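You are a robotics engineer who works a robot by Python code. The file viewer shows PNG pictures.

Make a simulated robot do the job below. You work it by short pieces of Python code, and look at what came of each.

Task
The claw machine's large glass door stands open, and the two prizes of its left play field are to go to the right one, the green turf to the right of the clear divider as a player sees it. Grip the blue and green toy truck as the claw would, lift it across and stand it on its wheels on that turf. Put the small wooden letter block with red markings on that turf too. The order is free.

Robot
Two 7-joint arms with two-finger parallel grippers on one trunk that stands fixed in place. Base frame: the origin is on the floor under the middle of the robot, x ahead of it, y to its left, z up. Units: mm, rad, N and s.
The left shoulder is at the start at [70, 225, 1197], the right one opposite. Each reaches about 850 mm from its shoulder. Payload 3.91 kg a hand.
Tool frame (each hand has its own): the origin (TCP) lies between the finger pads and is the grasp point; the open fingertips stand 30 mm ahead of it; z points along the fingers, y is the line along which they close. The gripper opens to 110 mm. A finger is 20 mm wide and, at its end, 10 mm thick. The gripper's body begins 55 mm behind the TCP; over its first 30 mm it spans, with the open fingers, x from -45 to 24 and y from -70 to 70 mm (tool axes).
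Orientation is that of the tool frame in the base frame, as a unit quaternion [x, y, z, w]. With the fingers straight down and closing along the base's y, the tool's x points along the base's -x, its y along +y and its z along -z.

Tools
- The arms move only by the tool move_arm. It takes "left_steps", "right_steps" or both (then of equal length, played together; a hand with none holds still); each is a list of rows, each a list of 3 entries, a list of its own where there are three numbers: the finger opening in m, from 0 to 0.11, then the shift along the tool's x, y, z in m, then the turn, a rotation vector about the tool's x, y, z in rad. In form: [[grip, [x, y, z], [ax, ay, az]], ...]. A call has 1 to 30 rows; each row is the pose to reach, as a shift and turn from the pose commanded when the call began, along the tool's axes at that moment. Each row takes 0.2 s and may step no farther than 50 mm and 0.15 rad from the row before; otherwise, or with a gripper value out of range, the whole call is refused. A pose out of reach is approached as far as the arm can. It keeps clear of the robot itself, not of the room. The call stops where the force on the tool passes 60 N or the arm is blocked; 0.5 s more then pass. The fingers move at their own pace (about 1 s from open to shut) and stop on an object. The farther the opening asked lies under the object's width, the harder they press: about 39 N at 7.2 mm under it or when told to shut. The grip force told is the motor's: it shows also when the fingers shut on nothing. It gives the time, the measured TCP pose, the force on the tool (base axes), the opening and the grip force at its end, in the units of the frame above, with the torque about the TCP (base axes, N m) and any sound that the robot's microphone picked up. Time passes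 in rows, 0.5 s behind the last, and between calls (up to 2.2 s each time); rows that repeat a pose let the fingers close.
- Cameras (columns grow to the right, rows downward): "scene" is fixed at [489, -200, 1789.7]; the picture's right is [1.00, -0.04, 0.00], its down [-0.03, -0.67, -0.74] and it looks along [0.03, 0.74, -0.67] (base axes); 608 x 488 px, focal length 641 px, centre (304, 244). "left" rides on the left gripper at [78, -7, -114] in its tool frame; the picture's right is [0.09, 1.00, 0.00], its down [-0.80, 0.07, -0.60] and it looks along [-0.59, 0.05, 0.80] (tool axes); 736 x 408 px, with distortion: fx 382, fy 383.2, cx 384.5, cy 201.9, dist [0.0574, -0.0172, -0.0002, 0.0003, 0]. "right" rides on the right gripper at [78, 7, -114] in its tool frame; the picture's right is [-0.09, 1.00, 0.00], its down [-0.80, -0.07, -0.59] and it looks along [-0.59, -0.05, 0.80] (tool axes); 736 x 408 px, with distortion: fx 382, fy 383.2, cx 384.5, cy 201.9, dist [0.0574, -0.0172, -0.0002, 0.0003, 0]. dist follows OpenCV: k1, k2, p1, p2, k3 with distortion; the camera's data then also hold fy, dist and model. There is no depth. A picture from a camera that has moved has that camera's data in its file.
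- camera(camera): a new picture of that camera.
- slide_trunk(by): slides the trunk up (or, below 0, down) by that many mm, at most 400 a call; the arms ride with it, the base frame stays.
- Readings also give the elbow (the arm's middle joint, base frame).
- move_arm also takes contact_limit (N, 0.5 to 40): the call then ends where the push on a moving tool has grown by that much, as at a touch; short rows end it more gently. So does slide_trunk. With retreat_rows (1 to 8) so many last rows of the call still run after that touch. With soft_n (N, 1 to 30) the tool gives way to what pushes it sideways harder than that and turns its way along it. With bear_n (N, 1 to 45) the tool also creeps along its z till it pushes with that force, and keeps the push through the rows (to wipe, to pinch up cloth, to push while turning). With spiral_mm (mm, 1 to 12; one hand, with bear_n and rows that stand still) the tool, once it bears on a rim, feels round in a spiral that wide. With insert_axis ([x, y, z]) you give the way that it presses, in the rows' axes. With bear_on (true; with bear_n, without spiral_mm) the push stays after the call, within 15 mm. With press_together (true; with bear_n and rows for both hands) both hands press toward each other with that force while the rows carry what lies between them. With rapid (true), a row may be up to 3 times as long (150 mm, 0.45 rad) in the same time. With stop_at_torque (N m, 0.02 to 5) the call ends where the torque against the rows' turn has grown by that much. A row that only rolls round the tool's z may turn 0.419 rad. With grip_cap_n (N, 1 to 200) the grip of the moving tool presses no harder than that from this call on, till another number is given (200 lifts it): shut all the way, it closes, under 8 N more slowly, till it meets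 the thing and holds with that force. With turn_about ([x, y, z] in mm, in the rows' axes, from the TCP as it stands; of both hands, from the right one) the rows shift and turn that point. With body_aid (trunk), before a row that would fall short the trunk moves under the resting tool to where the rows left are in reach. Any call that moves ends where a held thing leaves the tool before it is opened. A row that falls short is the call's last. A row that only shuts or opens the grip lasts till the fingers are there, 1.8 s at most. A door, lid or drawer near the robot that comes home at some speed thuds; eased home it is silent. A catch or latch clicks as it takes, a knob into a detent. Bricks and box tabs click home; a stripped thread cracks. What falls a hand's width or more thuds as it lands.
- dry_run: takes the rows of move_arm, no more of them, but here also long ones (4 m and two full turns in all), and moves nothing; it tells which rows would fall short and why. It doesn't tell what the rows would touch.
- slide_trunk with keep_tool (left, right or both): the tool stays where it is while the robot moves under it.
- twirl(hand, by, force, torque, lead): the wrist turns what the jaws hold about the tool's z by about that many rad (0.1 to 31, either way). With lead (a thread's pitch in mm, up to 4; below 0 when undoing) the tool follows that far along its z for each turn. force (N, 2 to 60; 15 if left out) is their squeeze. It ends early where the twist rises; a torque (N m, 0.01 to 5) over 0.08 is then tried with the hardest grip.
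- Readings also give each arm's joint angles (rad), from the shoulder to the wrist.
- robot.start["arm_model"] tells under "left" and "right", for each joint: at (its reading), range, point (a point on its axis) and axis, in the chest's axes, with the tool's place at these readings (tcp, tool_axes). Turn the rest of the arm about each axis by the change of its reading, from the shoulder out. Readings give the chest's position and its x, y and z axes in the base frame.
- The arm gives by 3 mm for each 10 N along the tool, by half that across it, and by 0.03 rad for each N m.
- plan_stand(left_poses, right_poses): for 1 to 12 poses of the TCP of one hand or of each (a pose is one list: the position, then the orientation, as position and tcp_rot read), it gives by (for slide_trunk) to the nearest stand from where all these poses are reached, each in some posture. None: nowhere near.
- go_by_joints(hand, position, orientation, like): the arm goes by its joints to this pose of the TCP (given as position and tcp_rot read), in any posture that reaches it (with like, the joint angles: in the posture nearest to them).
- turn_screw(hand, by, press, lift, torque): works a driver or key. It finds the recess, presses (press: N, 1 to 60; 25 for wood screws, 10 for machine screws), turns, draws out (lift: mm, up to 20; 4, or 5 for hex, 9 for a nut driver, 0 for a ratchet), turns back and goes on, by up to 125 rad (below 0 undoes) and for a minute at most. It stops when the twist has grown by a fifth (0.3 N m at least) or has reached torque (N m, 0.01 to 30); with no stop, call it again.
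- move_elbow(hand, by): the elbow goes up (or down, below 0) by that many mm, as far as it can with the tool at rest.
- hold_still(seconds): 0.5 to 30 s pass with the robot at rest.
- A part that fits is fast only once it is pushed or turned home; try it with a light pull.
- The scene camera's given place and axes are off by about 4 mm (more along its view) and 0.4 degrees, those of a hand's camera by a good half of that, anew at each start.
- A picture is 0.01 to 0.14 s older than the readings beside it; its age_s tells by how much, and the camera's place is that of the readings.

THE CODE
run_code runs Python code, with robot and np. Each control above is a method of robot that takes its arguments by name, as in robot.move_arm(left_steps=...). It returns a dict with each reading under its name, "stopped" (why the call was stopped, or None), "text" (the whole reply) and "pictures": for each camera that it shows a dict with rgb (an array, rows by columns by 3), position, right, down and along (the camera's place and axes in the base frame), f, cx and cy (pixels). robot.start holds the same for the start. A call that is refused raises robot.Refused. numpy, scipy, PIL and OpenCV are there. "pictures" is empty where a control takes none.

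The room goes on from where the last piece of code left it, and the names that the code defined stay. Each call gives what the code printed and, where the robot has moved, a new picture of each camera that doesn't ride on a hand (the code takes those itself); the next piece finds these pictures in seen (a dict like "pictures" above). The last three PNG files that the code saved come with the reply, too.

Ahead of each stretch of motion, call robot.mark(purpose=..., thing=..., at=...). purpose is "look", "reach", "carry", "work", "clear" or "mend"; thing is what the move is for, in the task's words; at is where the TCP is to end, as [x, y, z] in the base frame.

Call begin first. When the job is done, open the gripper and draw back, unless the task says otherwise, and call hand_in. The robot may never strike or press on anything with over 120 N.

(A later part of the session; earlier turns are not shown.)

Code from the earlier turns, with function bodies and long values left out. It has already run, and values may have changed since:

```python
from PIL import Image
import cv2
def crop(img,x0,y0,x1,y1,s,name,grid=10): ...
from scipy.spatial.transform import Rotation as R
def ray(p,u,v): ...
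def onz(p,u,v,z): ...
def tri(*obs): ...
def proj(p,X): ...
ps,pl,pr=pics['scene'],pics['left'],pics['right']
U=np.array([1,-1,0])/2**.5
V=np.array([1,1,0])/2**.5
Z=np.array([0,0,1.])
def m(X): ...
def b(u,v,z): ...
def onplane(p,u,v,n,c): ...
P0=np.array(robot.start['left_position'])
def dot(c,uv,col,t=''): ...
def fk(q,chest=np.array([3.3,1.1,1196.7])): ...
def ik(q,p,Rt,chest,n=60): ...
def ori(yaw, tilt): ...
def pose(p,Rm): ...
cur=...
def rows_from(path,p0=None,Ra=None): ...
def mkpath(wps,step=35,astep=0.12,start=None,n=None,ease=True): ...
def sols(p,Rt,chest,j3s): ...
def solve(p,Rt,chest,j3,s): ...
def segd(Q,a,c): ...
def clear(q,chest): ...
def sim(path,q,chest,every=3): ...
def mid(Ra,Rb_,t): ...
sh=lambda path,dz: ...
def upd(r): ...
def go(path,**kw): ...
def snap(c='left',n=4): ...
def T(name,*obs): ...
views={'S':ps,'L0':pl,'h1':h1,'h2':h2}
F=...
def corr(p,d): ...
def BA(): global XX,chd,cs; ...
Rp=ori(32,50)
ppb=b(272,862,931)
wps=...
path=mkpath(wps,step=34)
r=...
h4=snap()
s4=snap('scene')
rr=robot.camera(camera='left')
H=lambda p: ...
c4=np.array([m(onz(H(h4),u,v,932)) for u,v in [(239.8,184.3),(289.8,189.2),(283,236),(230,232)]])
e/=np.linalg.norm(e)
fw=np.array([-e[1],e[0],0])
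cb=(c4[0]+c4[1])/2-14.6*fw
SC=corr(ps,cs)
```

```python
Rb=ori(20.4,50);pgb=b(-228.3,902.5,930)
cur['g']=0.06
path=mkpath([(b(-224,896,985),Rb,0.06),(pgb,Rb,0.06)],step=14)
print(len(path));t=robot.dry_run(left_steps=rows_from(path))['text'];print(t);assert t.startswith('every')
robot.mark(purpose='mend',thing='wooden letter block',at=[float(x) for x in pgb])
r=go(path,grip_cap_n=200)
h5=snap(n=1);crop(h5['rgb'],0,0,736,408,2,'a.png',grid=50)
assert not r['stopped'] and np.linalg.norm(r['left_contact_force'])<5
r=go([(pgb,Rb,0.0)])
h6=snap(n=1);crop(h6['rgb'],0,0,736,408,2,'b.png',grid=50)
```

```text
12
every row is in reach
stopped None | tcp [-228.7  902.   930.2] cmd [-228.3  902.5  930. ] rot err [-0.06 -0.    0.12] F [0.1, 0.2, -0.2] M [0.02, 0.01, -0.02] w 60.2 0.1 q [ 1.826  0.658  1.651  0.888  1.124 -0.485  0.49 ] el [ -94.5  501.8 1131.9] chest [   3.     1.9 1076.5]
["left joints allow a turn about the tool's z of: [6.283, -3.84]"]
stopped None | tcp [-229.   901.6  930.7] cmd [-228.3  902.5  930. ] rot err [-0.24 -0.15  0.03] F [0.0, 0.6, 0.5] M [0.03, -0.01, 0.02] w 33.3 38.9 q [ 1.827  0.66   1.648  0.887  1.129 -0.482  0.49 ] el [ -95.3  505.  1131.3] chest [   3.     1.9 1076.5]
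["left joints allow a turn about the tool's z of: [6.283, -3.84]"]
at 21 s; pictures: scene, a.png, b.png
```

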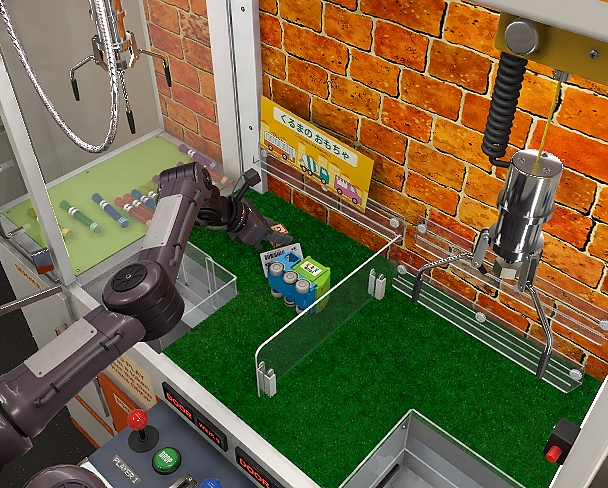

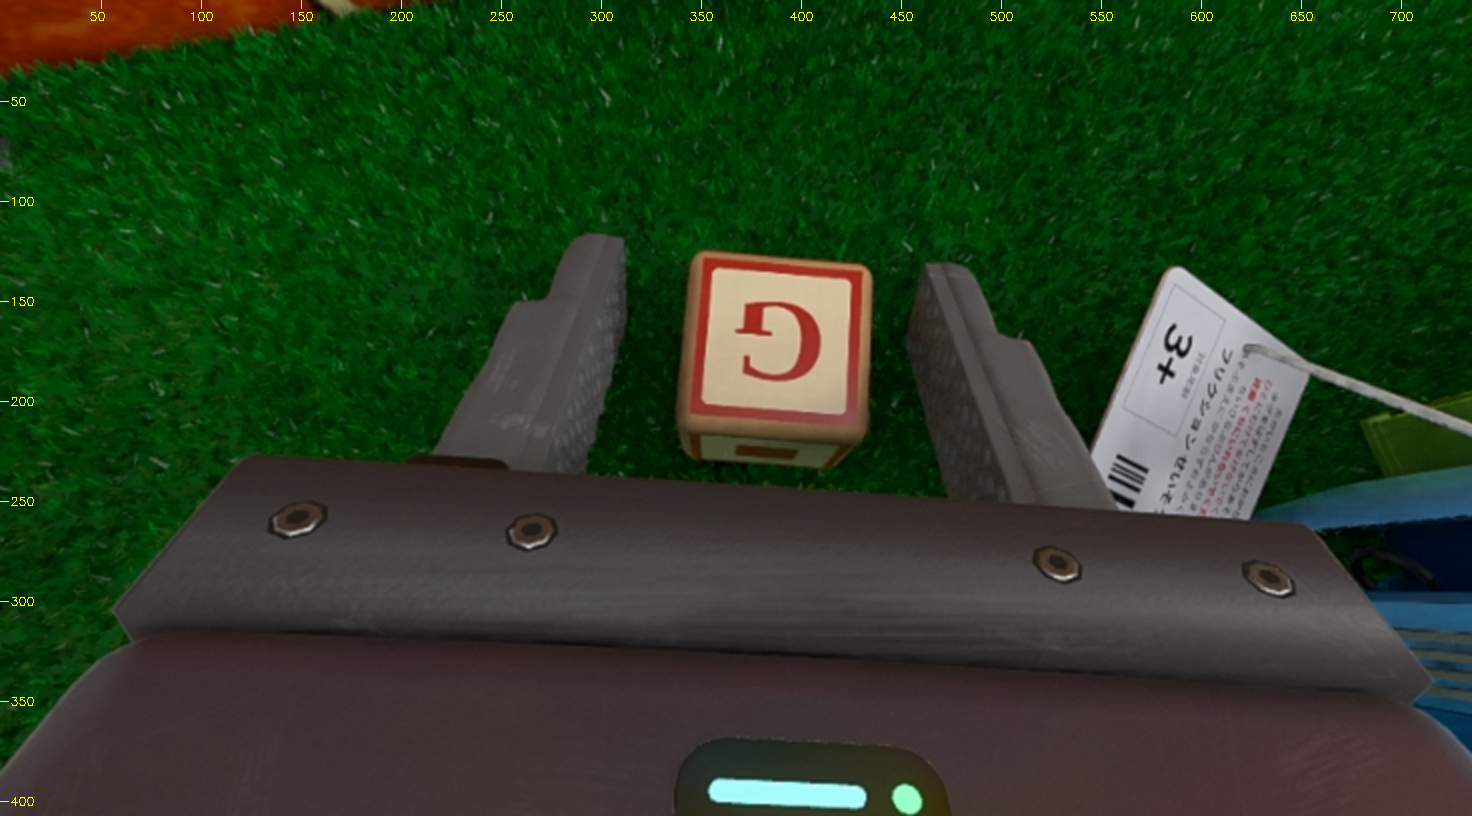

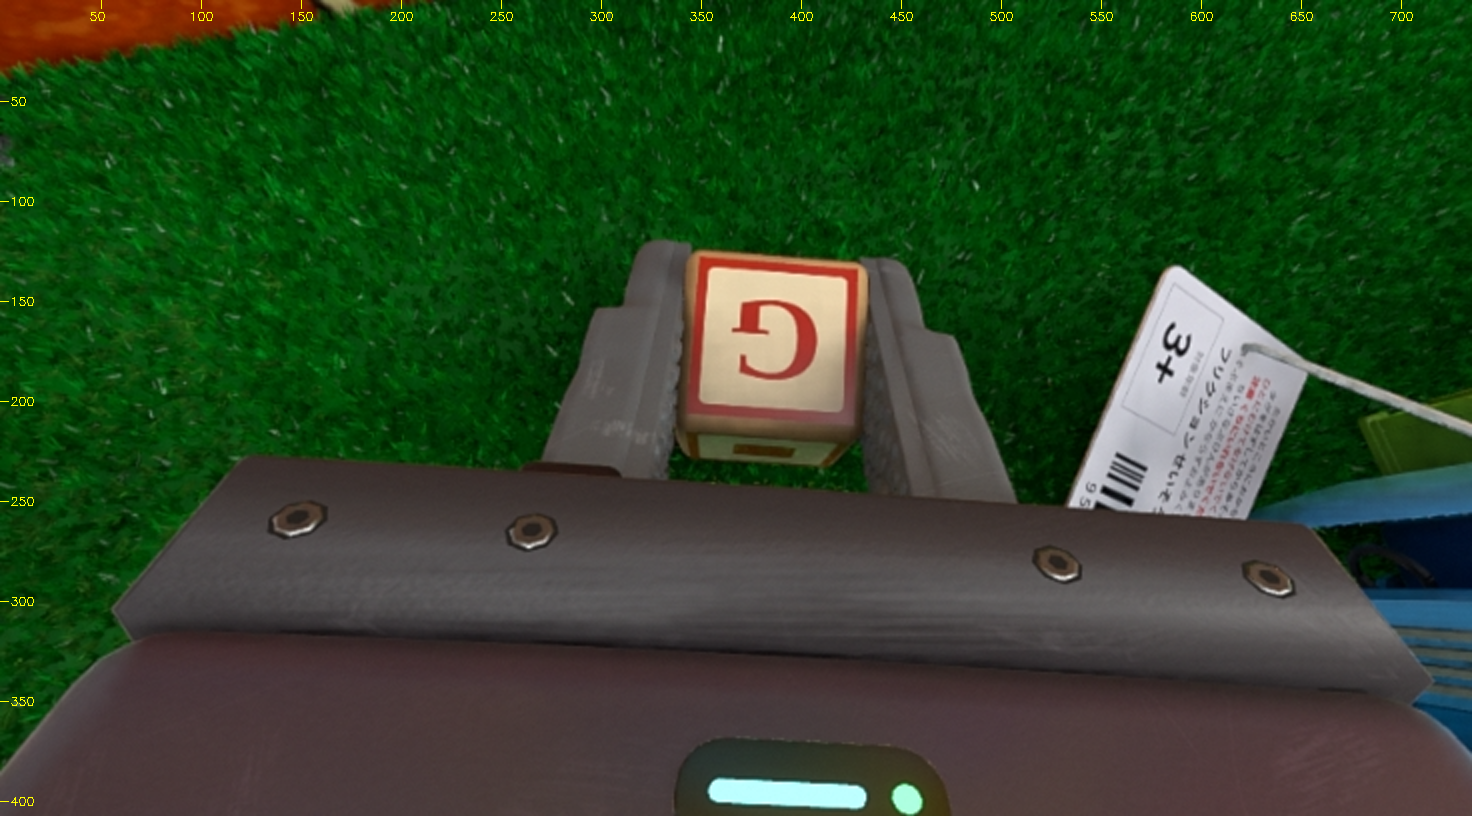

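```python
wps=[(b(-225,900,985),ori(20.4,50),0),(b(-140,880,1036),ori(20,50),0),(b(15,852,1080),ori(23,50),0),(b(175,850,1062),ori(29,50),0),(b(266,860,985),Rp,0),(ppb+[0,0,7],Rp,0)]
path=mkpath(wps,step=30)
print(len(path))
assert robot.dry_run(left_steps=rows_from(path))['text'].startswith('every')
robot.mark(purpose='carry',thing='wooden letter block',at=[float(x) for x in ppb])
r=go(path)
if not r['stopped']:
    r=go([(ppb+[0,0,dz],Rp,0) for dz in (4.5,2.5,1,-0.5,-2,-3.5)],contact_limit=3)
h7=snap();crop(h7['rgb'],0,0,736,408,2,'a.png',grid=50)
```

```text
24
stopped None | tcp [271.2 862.3 939.4] cmd [272. 862. 938.] rot err [ 0.1  -0.1   0.13] F [0.5, 0.5, 0.3] M [0.01, -0.02, -0.02] w 33.3 39.0 q [ 1.679 -0.14   1.66   0.785  0.785 -0.223  1.201] el [ 117.2  404.2 1107.9] chest [5.300e+00 8.000e-01 1.076e+03]
["left joints allow a turn about the tool's z of: [6.283, -2.443]"]
stopped stopped in row 6 (left hand): the force on the tool changed by as much as was asked; the commanded pose now lies on the row's line, as far along as the tool got | tcp [271.8 861.5 930.4] cmd [272.  862.  927.5] rot err [ 0.1  -0.1   0.13] F [0.3, 0.2, 1.5] M [-0.06, -0.01, 0.0] w 33.3 39.0 q [ 1.665 -0.147  1.663  0.796  0.771 -0.232  1.201] el [ 119.   402.  1103.4] chest [5.200e+00 6.000e-01 1.076e+03]
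["left joints allow a turn about the tool's z of: [6.283, -2.443]", "stopped in row 6 (left hand): the force on the tool changed by as much as was asked; the commanded pose now lies on the row's line, as far along as the tool got"]
at 29 s; pictures: scene, a.png
```

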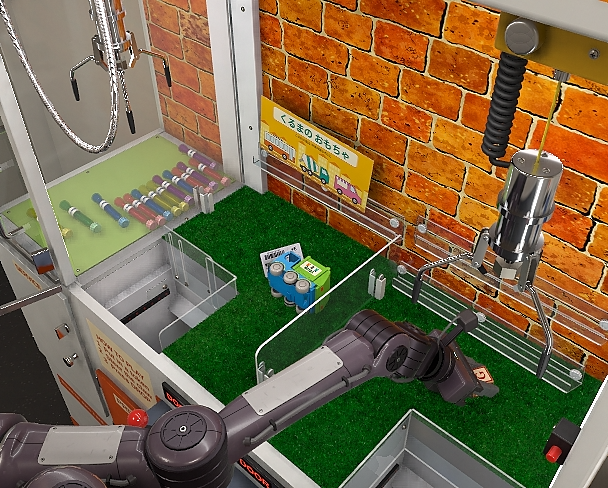

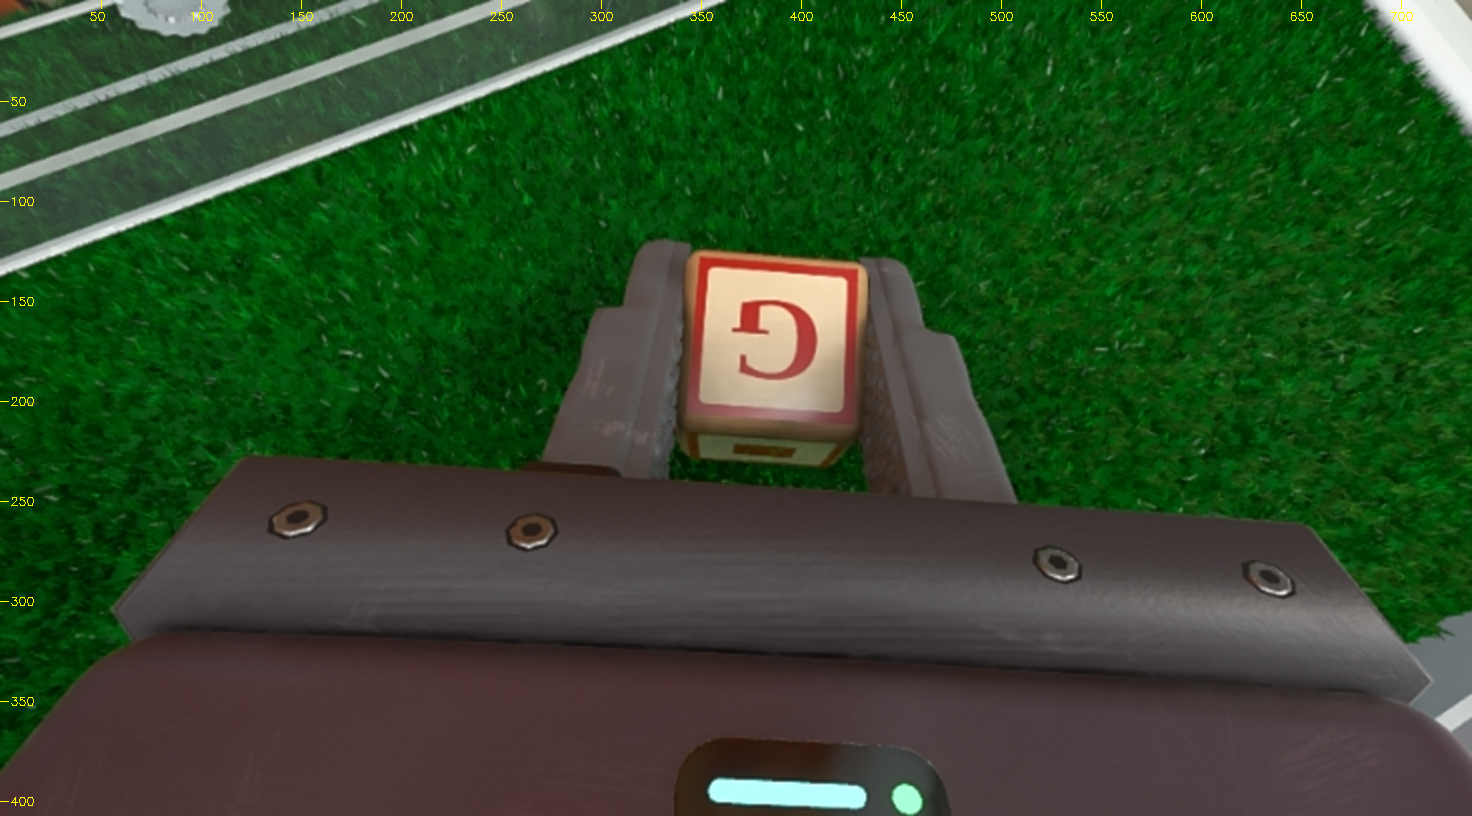

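```python
cur['p']=ppb+[0,0,-1.5];cur['R']=Rp
st=(cur['p'],Rp,0.075)
Rv=ori(0,20);pv=b(-86,810,1045)
wps=[(b(255,842,990),ori(30,49),0.11),(b(140,815,1062),ori(18,40),0.11),(b(10,805,1075),ori(6,28),0.11),(pv+[0,0,15],Rv,0.11)]
pathA=mkpath(wps,step=34,start=st)
print(len(pathA));q=sim(pathA,cur['q'],cur['chest'],2)
for a in (2,0,-2,-4):
    pathB=mkpath([(b(-86,829,1010),ori(0,a),0.11),(b(-86,829,950),ori(0,a),0.11)],step=25,astep=0.1,start=pathA[-1])
    print(a,len(pathB),robot.dry_run(left_steps=rows_from(pathA+pathB))['text'])
```

```text
15
0 tcp [270. 859. 941.] j6 [ 194.  735. 1064.] j5 [ 180.  683. 1116.] el [ 120.  404. 1107.] [ 1.67 -0.14  1.66  0.79  0.79 -0.22  1.2 ] 0.0 [412, 378, 345, 126, 115]
2 tcp [254. 841. 992.] j6 [ 183.  717. 1117.] j5 [ 170.  665. 1170.] el [ 130.  385. 1134.] [ 1.76 -0.21  1.61  0.92  0.91 -0.21  1.17] 0.0 [392, 361, 330, 77, 132]
4 tcp [ 208.  825. 1035.] j6 [ 153.  704. 1170.] j5 [ 141.  655. 1226.] el [ 127.  377. 1161.] [ 1.85 -0.22  1.55  1.01  1.08 -0.13  1.15] 0.0 [349, 313, 282, 56, 108]
6 tcp [ 144.  816. 1061.] j6 [ 105.  699. 1206.] j5 [  95.  653. 1265.] el [ 116.  381. 1181.] [ 1.92 -0.19  1.5   1.08  1.22 -0.07  1.11] 0.0 [298, 258, 226, 90, 87]
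8 tcp [  81.  808. 1071.] j6 [  57.  703. 1228.] j5 [  46.  662. 1289.] el [  95.  396. 1196.] [ 1.97 -0.1   1.47  1.08  1.34  0.03  1.11] 0.0 [247, 209, 178, 141, 86]
10 tcp [  14.  805. 1075.] j6 [   4.  715. 1242.] j5 [  -9.  678. 1306.] el [  63.  418. 1209.] [2.02 0.02 1.45 1.02 1.44 0.13 1.12] 0.0 [194, 159, 136, 165, 94]
12 tcp [ -50.  807. 1068.] j6 [ -54.  733. 1243.] j5 [ -74.  697. 1306.] el [  18.  439. 1224.] [2.09 0.18 1.51 0.94 1.47 0.28 1.11] 0.0 [140, 113, 103, 109, 92]
14 tcp [ -86.  810. 1060.] j6 [ -86.  745. 1238.] j5 [-111.  710. 1300.] el [ -12.  451. 1227.] [2.13 0.29 1.57 0.87 1.47 0.38 1.11] 0.0 [113, 97, 82, 83, 95]
2 8 every row is in reach
0 8 left hand would fall short: row 20 (row 20: joint 3 at its end (1 is at the shoulder); short by 7.0 mm and 0.017 rad; another posture of the arm reaches the last pose; with body_aid the robot looks for a place from which the rows are in reach)
-2 9 left hand would fall short: row 20, 21, 22, 23, 24 (row 20: joint 3 at its end (1 is at the shoulder); short by 5.0 mm and 0.035 rad; another posture of the arm reaches the last pose; with body_aid the robot looks for a place from which the rows are in reach)
-4 9 left hand would fall short: row 20, 21, 22, 23, 24 (row 20: joint 3 at its end (1 is at the shoulder); short by 7.0 mm and 0.052 rad; another posture of the arm reaches the last pose; with body_aid the robot looks for a place from which the rows are in reach)
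at 29 s; pictures: scene
```

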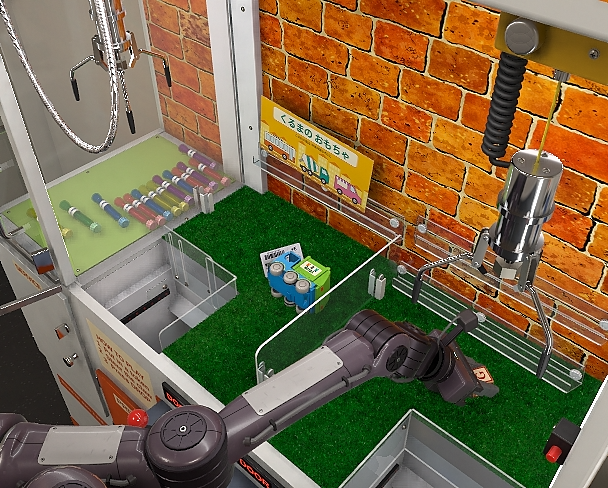

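```python
for TZ in (50,70,90):
  for a in (0,-1.5):
    seq=[(b(245,838,1010),ori(29,48),0.11),(b(140,815,1062),ori(18,40),0.11),(b(10,805,1072),ori(6,28),0.11),(b(-86,810,1055),Rv,0.11),
      (b(-86,820,1035),ori(0,10),0.11),(b(-86,829,1008),ori(0,a),0.11),(b(-86,829,980),ori(0,a),0.11),(b(-86,829,950),ori(0,a),0.11),
      (b(-88,826,1000),ori(0,a+2),0.11),(b(-85,820,1070),ori(0,20),0.11),(b(10,820,1100),ori(4,50),0.11),(b(120,825,1085),ori(8,72),0.11),(b(150,830,1020),ori(10,80),0.11),(b(150,830,950),ori(10,80),0.11)]
    print(TZ,a,robot.dry_run(left_steps=rows_from(sh(seq,-TZ)))['text'])
s7=snap('scene');crop((255*(s7['rgb']/255.)**0.6).astype(np.uint8),320,290,510,420,6,'a.png')
x,Rx,P,A=fk(cur['q'],cur['chest']);print(m(x),m(P[5]),A[5],m(P[4]),A[4])
q0=np.array(robot.start['left_joint angles']);x,Rx,P,A=fk(q0);off=P0-x
for d in (0,-30,-40,-50,-60,-70):print(d,proj(SC,P[5]+off+A[5]*d).round(1))
```

```text
50 0 left hand would fall short: row 12 (row 12: the arm would meet the robot's body; short by 49.0 mm and 0.175 rad; another posture of the arm reaches the last pose; with body_aid the robot looks for a place from which the rows are in reach)
50 -1.5 left hand would fall short: row 7, 8 (row 7: joint 3 at its end (1 is at the shoulder); short by 19.0 mm and 0.017 rad; another posture of the arm reaches the last pose; with body_aid the robot looks for a place from which the rows are in reach)
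70 0 left hand would fall short: row 12 (row 12: the arm would meet the robot's body; short by 38.0 mm and 0.122 rad; another posture of the arm reaches the last pose; with body_aid the robot looks for a place from which the rows are in reach)
70 -1.5 left hand would fall short: row 7, 8, 12 (row 7: joint 3 at its end (1 is at the shoulder); short by 10.0 mm and 0.0 rad; another posture of the arm reaches the last pose; with body_aid the robot looks for a place from which the rows are in reach)
90 0 left hand would fall short: row 12 (row 12: the arm would meet the robot's body; short by 25.0 mm and 0.087 rad; another posture of the arm reaches the last pose; with body_aid the robot looks for a place from which the rows are in reach)
90 -1.5 left hand would fall short: row 7, 8, 12 (row 7: joint 3 at its end (1 is at the shoulder); short by 10.0 mm and 0.0 rad; another posture of the arm reaches the last pose; with body_aid the robot looks for a place from which the rows are in reach)
[271.2 860.  937.6] [ 194.   735.5 1058.5] [0.49731475 0.48344417 0.72038863] [ 180.1  682.5 1109.7] [-0.595655    0.79397427 -0.12165515]
0 [[ 21.6 164.6]]
-30 [[ 37.1 172.1]]
-40 [[ 42.3 174.6]]
-50 [[ 47.6 177.2]]
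-60 [[ 52.9 179.8]]
-70 [[ 58.3 182.4]]
at 29 s; pictures: scene, a.png
```

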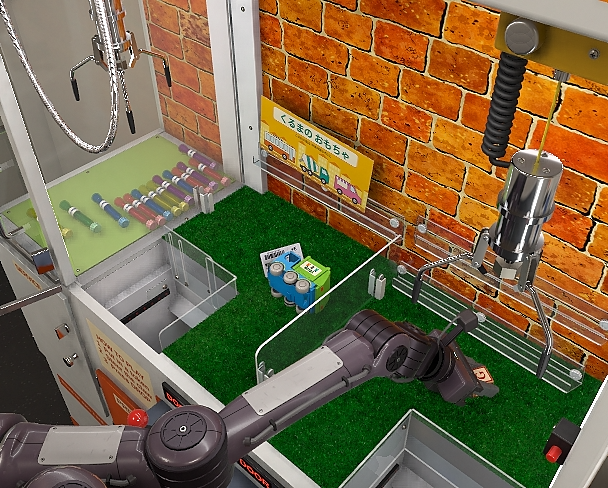

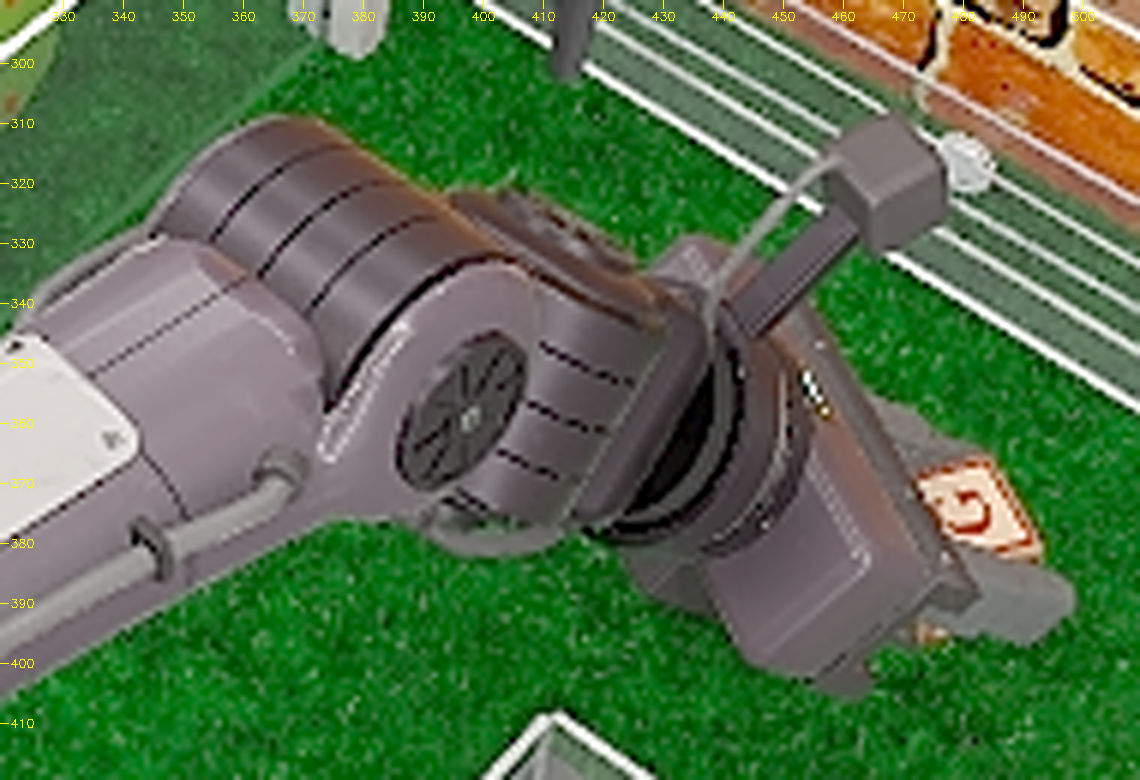

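```python
robot.mark(purpose='clear',thing='wooden letter block',at=[float(x) for x in cur['p']+[0,0,80]])
r=go([(cur['p'],cur['R'],0.07)])
assert r['left_width']>60
r=robot.slide_trunk(by=80);cur['p']=cur['p']+[0,0,80];upd(r)
assert not r['stopped']
Rv=ori(0,20);pv=b(-86,808,1045);cur['g']=0.11
pathA=mkpath([(b(150,825,1060),ori(20,41),0.11),(b(15,806,1074),ori(7,29),0.11),(pv,Rv,0.11)],step=32)
q=sim(pathA,cur['q'],cur['chest'],3)
t=robot.dry_run(left_steps=rows_from(pathA))['text'];print(t);assert t.startswith('every')
robot.mark(purpose='reach',thing='blue and green toy truck',at=[float(x) for x in b(-86,829,950)])
r=go(pathA)
h8=snap();crop(h8['rgb'],0,0,736,408,2,'a.png',grid=50)
p8m,R8m=cur['pm'].copy(),cur['Rm'].copy()
```

```text
stopped None | tcp [271.9 862.  929.9] cmd [272.  862.  929.5] rot err [ 0.04 -0.12 -0.02] F [-0.2, 0.9, 0.6] M [0.0, 0.0, 0.0] w 70.5 0.1 q [ 1.665 -0.143  1.665  0.791  0.771 -0.23   1.203] el [ 117.7  406.  1102.7] chest [5.200e+00 8.000e-01 1.076e+03]
["left joints allow a turn about the tool's z of: [6.283, -2.443]"]
stopped None | tcp [ 271.4  863.7 1007.8] cmd [ 272.   862.  1009.5] rot err [ 0.04 -0.12 -0.02] F [0.3, -0.6, -0.1] M [0.0, 0.01, -0.01] w 70.5 0.0 q [ 1.665 -0.145  1.663  0.794  0.773 -0.232  1.203] el [ 117.7  401.6 1180.5] chest [6.4000e+00 5.0000e-01 1.1555e+03]
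0 tcp [ 263.  858. 1015.] j6 [ 188.  735. 1139.] j5 [ 176.  683. 1191.] el [ 123.  402. 1184.] [ 1.67 -0.15  1.66  0.83  0.8  -0.23  1.2 ] 0.0 [390, 349, 309, 63, 145]
3 tcp [ 187.  834. 1050.] j6 [ 134.  714. 1188.] j5 [ 129.  667. 1246.] el [ 133.  383. 1211.] [ 1.76 -0.22  1.59  1.09  1.01 -0.21  1.12] 0.0 [335, 297, 266, 63, 102]
6 tcp [  99.  815. 1068.] j6 [  69.  706. 1221.] j5 [  66.  665. 1283.] el [ 122.  390. 1231.] [ 1.82 -0.18  1.52  1.21  1.2  -0.13  1.05] 0.0 [268, 229, 197, 121, 82]
9 tcp [   7.  806. 1074.] j6 [  -4.  716. 1241.] j5 [  -7.  681. 1307.] el [  90.  419. 1246.] [ 1.87 -0.04  1.48  1.21  1.34 -0.    1.03] 0.0 [195, 160, 136, 167, 93]
12 tcp [ -76.  807. 1050.] j6 [ -77.  739. 1227.] j5 [ -82.  710. 1296.] el [  40.  456. 1246.] [1.88 0.17 1.49 1.1  1.41 0.08 1.03] 0.0 [136, 113, 109, 105, 81]
13 tcp [ -86.  808. 1045.] j6 [ -86.  743. 1224.] j5 [ -92.  714. 1292.] el [  32.  461. 1245.] [1.88 0.2  1.5  1.08 1.42 0.09 1.03] 0.0 [129, 110, 106, 98, 81]
every row is in reach
stopped None | tcp [ -87.3  808.4 1044.6] cmd [ -86.  808. 1045.] rot err [0.06 0.24 0.22] F [-0.1, 0.7, 0.1] M [0.01, 0.0, 0.04] w 109.8 0.1 q [2.032 0.18  1.702 1.176 1.237 0.295 0.899] el [  24.   446.8 1283.5] chest [   5.1    2.6 1154.7]
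["left joints allow a turn about the tool's z of: [4.014, -2.967]"]
at 34 s; pictures: scene, a.png
```

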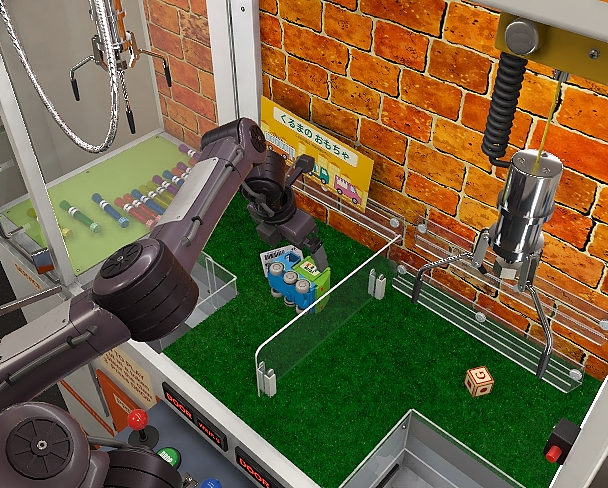

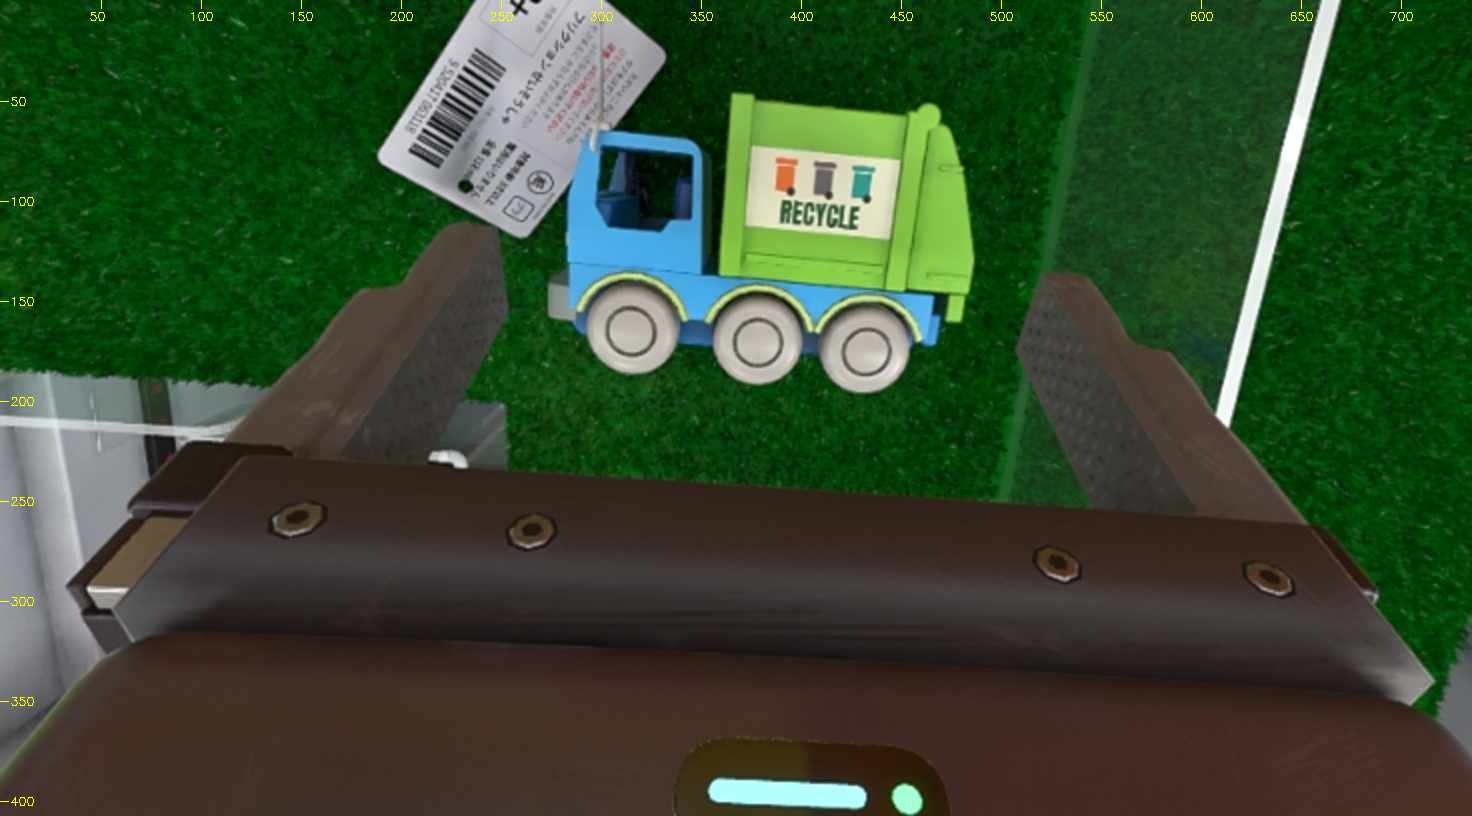

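```python
def ortho(p,z,u0,u1,v0,v1,s,name):
    uu,vv=np.meshgrid(np.arange(u0,u1,1/s),np.arange(v1,v0,-1/s))
    X=uu.reshape(-1,1)*U+vv.reshape(-1,1)*V+Z*z
    q=proj(p,X).astype(np.float32)
    c=cv2.remap(p['rgb'],q[:,0].reshape(uu.shape),q[:,1].reshape(uu.shape),cv2.INTER_CUBIC).copy()
    for u in range(u0,u1,10):
        X=int((u-u0)*s);cv2.line(c,(X,0),(X,10),(255,255,0),1);cv2.putText(c,str(u),(X-14,22),0,0.4,(255,255,0),1)
        for v in range(v0,v1,10): cv2.circle(c,(X,int((v1-v)*s)),1,(255,0,0),-1)
    for v in range(v0,v1,10):
        Y=int((v1-v)*s);cv2.line(c,(0,Y),(10,Y),(255,255,0),1);cv2.putText(c,str(v),(12,Y+4),0,0.4,(255,255,0),1)
    Image.fromarray(c).save(name)
crop(h8['rgb'],260,30,500,205,6,'a.png')
ortho(H(h8),968,-160,-20,770,880,10,'b.png')
crop((255*(h8['rgb']/255.)**0.6).astype(np.uint8),200,90,570,200,4,'c.png')
print(m(H(h8)['position']))
```

```text
[ -94.7  840.3 1178.1]
at 34 s; pictures: a.png, b.png, c.png
```

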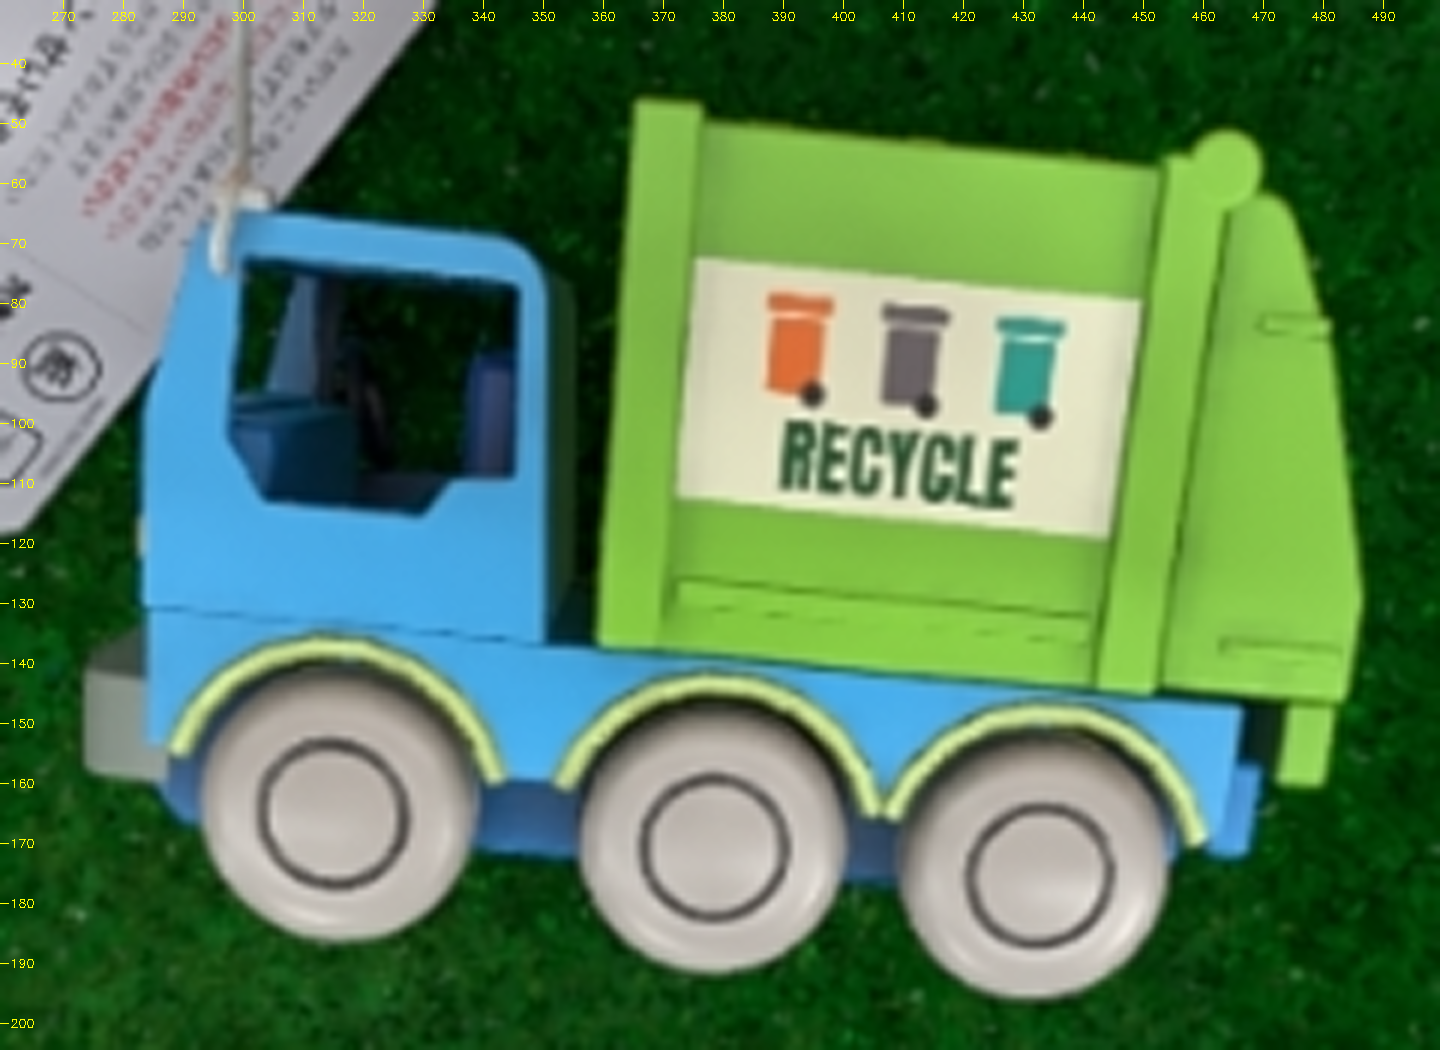

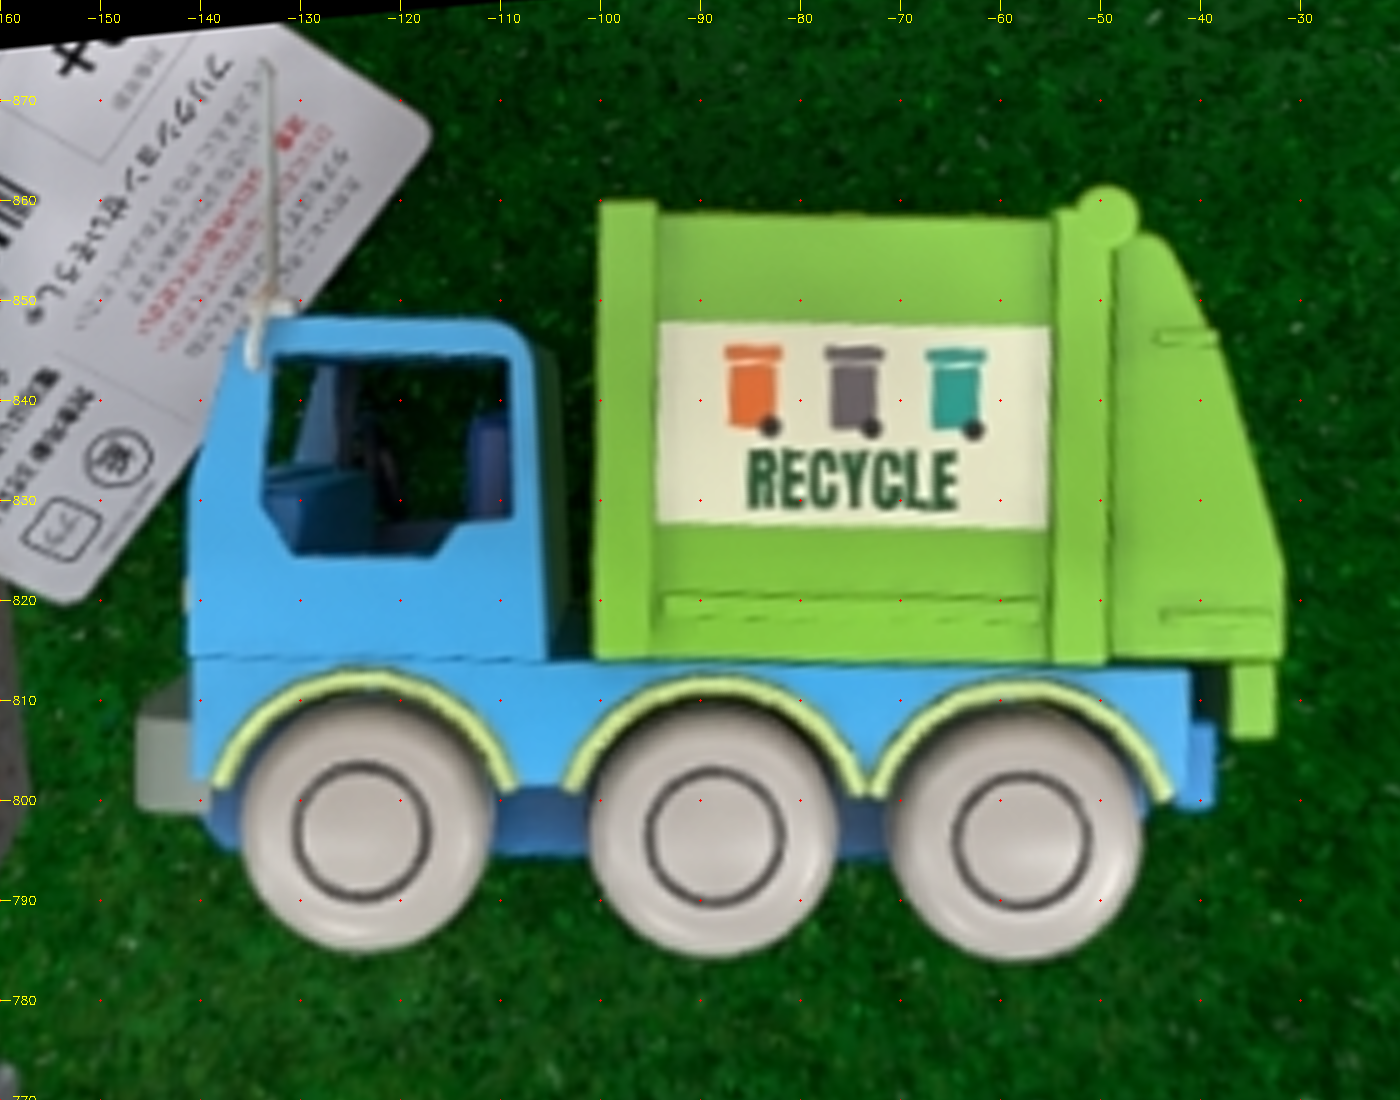

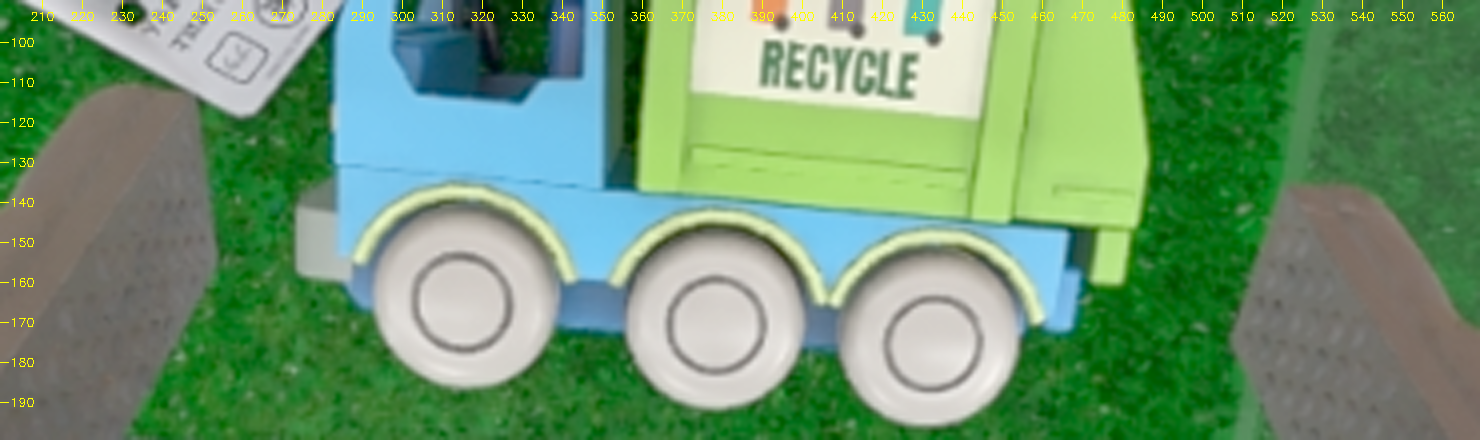

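```python
views['h8']=h8
for k,uv in dict(boxtop=(365.3,46),ribtop=(376.5,46.4),label1=(375.3,72.2),label2=(449.8,79.3),hinge=(463.8,57),tagc2=(332.6,28.5)).items(): F[k].append(('h8',)+uv)
F['w1']=[('h8',315,165),('S',276.3,266.3)];F['w2']=[('h8',378.6,170.7),('S',289.8,275.3)];F['w3']=[('h8',432.7,175.2),('S',302,283.5)]
F['knee']=[('h8',486.5,129),('h4',649.7,249.5)]
F['binw1']=[('h8',394.7,95),('h4',549.5,249.2)];F['binw3']=[('h8',432.8,98.8),('h4',585.5,239.4)]
BA()
YG=-9
for a in (3,4,5,6):
    seq=[(b(-89,830,1025),ori(YG/2,12),0.11),(b(-91,847,1005),ori(YG,a),0.11),(b(-91,847,980),ori(YG,a),0.11),(b(-91,847,954),ori(YG,a),0.11)]
    print(a,robot.dry_run(left_steps=rows_from(seq))['text'])
```

```text
[-9.3000e-02 -1.1249e+00 -9.5217e+00  3.7000e-03  2.4000e-03  3.2000e-03] [ 3.5310e-01  1.8070e-01 -1.9718e+00 -3.5000e-03 -1.0000e-04  1.5000e-03] rms 0.57 5.1
b1 [-282.3  936.7  935.4]
b2 [-255.3  925.3  935.5]
b3 [-266.6  898.4  935.5]
b4 [-293.8  909.7  935.7]
dot [-259.3  911.1  917.3]
rect [-281.1  901.5  918.1]
tagcorner [-157.9  897.1  945.3]
plus [-161.6  880.7  937. ]
hole [-140.3  881.4  930.6]
tagc2 [-121.9  874.5  921. ]
bar [-174.2  869.5  934.5]
boxtop [-99.6 860.8 972.1]
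mortar [-297.1 1023.   898.1]
post [-371.  1001.8  898.2]
screw1 [-383.2  746.7  809.7]
screw2 [-351.8  747.1  808.3]
guard [-401.   750.7  944.2]
slot [-352.2  749.2  934.5]
ball [-128.4  465.   856.8]
tcbr [-179.8  749.9  898.6]
tcbl [-420.8  750.6  897.7]
ribtop [-94.3 860.9 972.9]
label1 [-93.8 848.9 971.3]
label2 [-55.2 848.3 971.7]
hinge [-49.6 859.4 972.6]
dot2 [-210.8  899.7  917.8]
w1 [-123.9  798.   972.3]
w2 [-88.6 797.5 972.6]
w3 [-58.1 797.1 972.4]
knee [-31.2 824.2 969.9]
binw1 [-83.2 838.3 971.6]
binw3 [-62.7 838.  971.2]
3 every row is in reach
4 every row is in reach
5 every row is in reach
6 every row is in reach
at 34 s; pictures: scene
```

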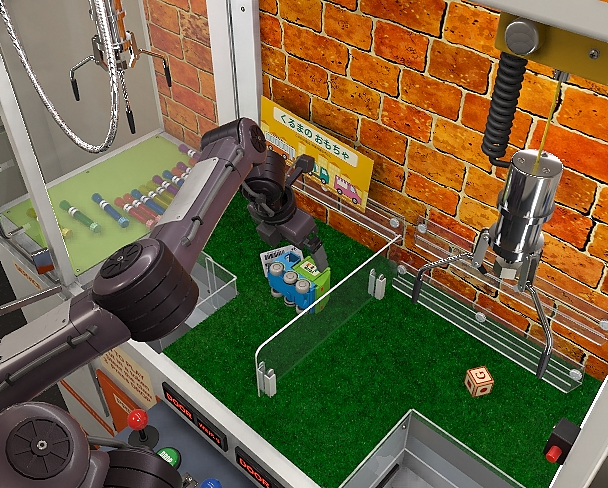

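```python
Lax=U*np.cos(np.radians(.9))-V*np.sin(np.radians(.9))
def turned(Rg,th,psi): return R.from_rotvec(-Z*np.radians(psi)).as_matrix()@R.from_rotvec(Lax*np.radians(th)).as_matrix()@Rg
for a in (1,2):
    seq=[(b(-89,830,1027),ori(YG/2,12),0.11),(b(-91,846,1009),ori(YG,a),0.11),(b(-91,846,980),ori(YG,a),0.11),(b(-91,846,954),ori(YG,a),0.11)]
    print(a,robot.dry_run(left_steps=rows_from(seq))['text'])
Rg=ori(YG,3)
seq0=[(b(-89,830,1027),ori(YG/2,12),0.11),(b(-91,846,1009),Rg,0.11),(b(-91,846,980),Rg,0.11),(b(-91,846,954),Rg,0.11)]
for (u,v,psi) in [(160,815,15),(160,835,15),(160,815,22),(160,835,8)]:
    seq=seq0+[(b(-91,843,985),turned(Rg,3,0),.1),(b(-91,840,1020),turned(Rg,20,1),.1),(b(-88,838,1065),turned(Rg,38,3),.1),(b(-55,838,1108),turned(Rg,50,psi*.4),.1),(b(15,838,1118),turned(Rg,58,psi*.6),.1),(b(90,836,1115),turned(Rg,64,psi*.8),.1),(b(148,v+5,1080),turned(Rg,72,psi),.1),(b(u,v,1025),turned(Rg,81,psi),.1),(b(u,v,985),turned(Rg,85,psi),.1),(b(u,v,960),turned(Rg,85,psi),.1),(b(u-12,v-45,985),turned(Rg,80,psi),.1),(b(u-25,v-70,1060),turned(Rg,65,psi),.1)]
    print(u,v,psi,robot.dry_run(left_steps=rows_from(seq))['text'])
```

```text
1 left hand would fall short: row 2, 3, 4 (row 2: joint 3 at its end (1 is at the shoulder); short by 4.0 mm and 0.035 rad; another posture of the arm reaches the last pose; with body_aid the robot looks for a place from which the rows are in reach)
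2 left hand would fall short: row 4 (row 4: joint 3 at its end (1 is at the shoulder); short by 17.0 mm and 0.0 rad; another posture of the arm reaches the last pose; with body_aid the robot looks for a place from which the rows are in reach)
160 815 15 left hand would fall short: row 15, 16 (row 15: the arm would meet the other arm; short by 27.0 mm and 0.052 rad; another posture of the arm reaches the last pose; with body_aid the robot looks for a place from which the rows are in reach)
160 835 15 left hand would fall short: row 16 (row 16: the arm would meet the robot's body; short by 58.0 mm and 0.192 rad; another posture of the arm reaches the last pose; with body_aid the robot looks for a place from which the rows are in reach)
160 815 22 left hand would fall short: row 16 (row 16: the arm would meet the robot's body; short by 76.0 mm and 0.262 rad; another posture of the arm reaches the last pose; with body_aid the robot looks for a place from which the rows are in reach)
160 835 8 left hand would fall short: row 15, 16 (row 15: the arm would meet the other arm; short by 25.0 mm and 0.035 rad; another posture of the arm reaches the last pose; with body_aid the robot looks for a place from which the rows are in reach)
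at 34 s; pictures: scene
```

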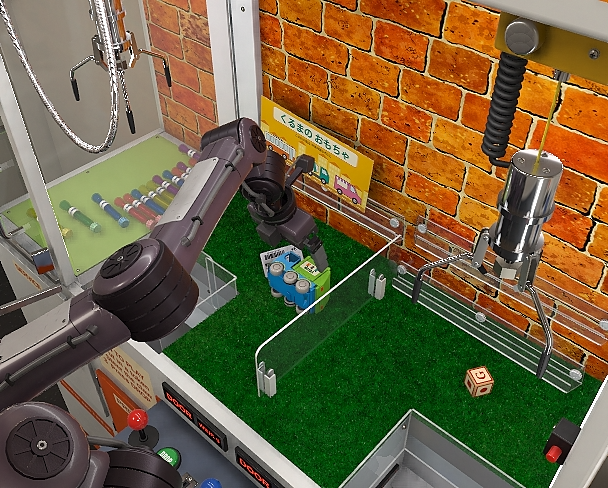

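```python
Rg=ori(YG,3.6);ppre=b(-91,847,1009)
path=mkpath([(b(-89,830,1027),ori(YG/2,12),0.11),(ppre,Rg,0.11)],step=14,astep=0.055)
t=robot.dry_run(left_steps=rows_from(path+[(ppre-[0,0,d],Rg,.11) for d in (10,20,30,40,55)]))['text'];print(len(path),t);assert t.startswith('every')
r=go(path)
h9=snap(n=6);crop(h9['rgb'],0,0,736,408,2,'a.png',grid=50)
p9m,R9m=cur['pm'].copy(),cur['Rm'].copy()
g9=(255*(h9['rgb']/255.)**0.7).astype(np.uint8)
crop(g9,200,80,330,220,7,'b.png');crop(g9,450,100,580,240,7,'c.png')
```

```text
8 every row is in reach
stopped None | tcp [ -93.   850.2 1009.7] cmd [ -91.  847. 1009.] rot err [-0.28 -0.02 -0.01] F [-0.3, 0.5, 0.3] M [0.0, 0.01, 0.0] w 109.8 0.0 q [2.061 0.714 2.543 0.522 0.866 1.244 0.925] el [-112.5  497.6 1245.8] chest [   5.3    3.5 1155.9]
["left joints allow a turn about the tool's z of: [4.014, -2.269]"]
at 37 s; pictures: scene, a.png, b.png, c.png
```

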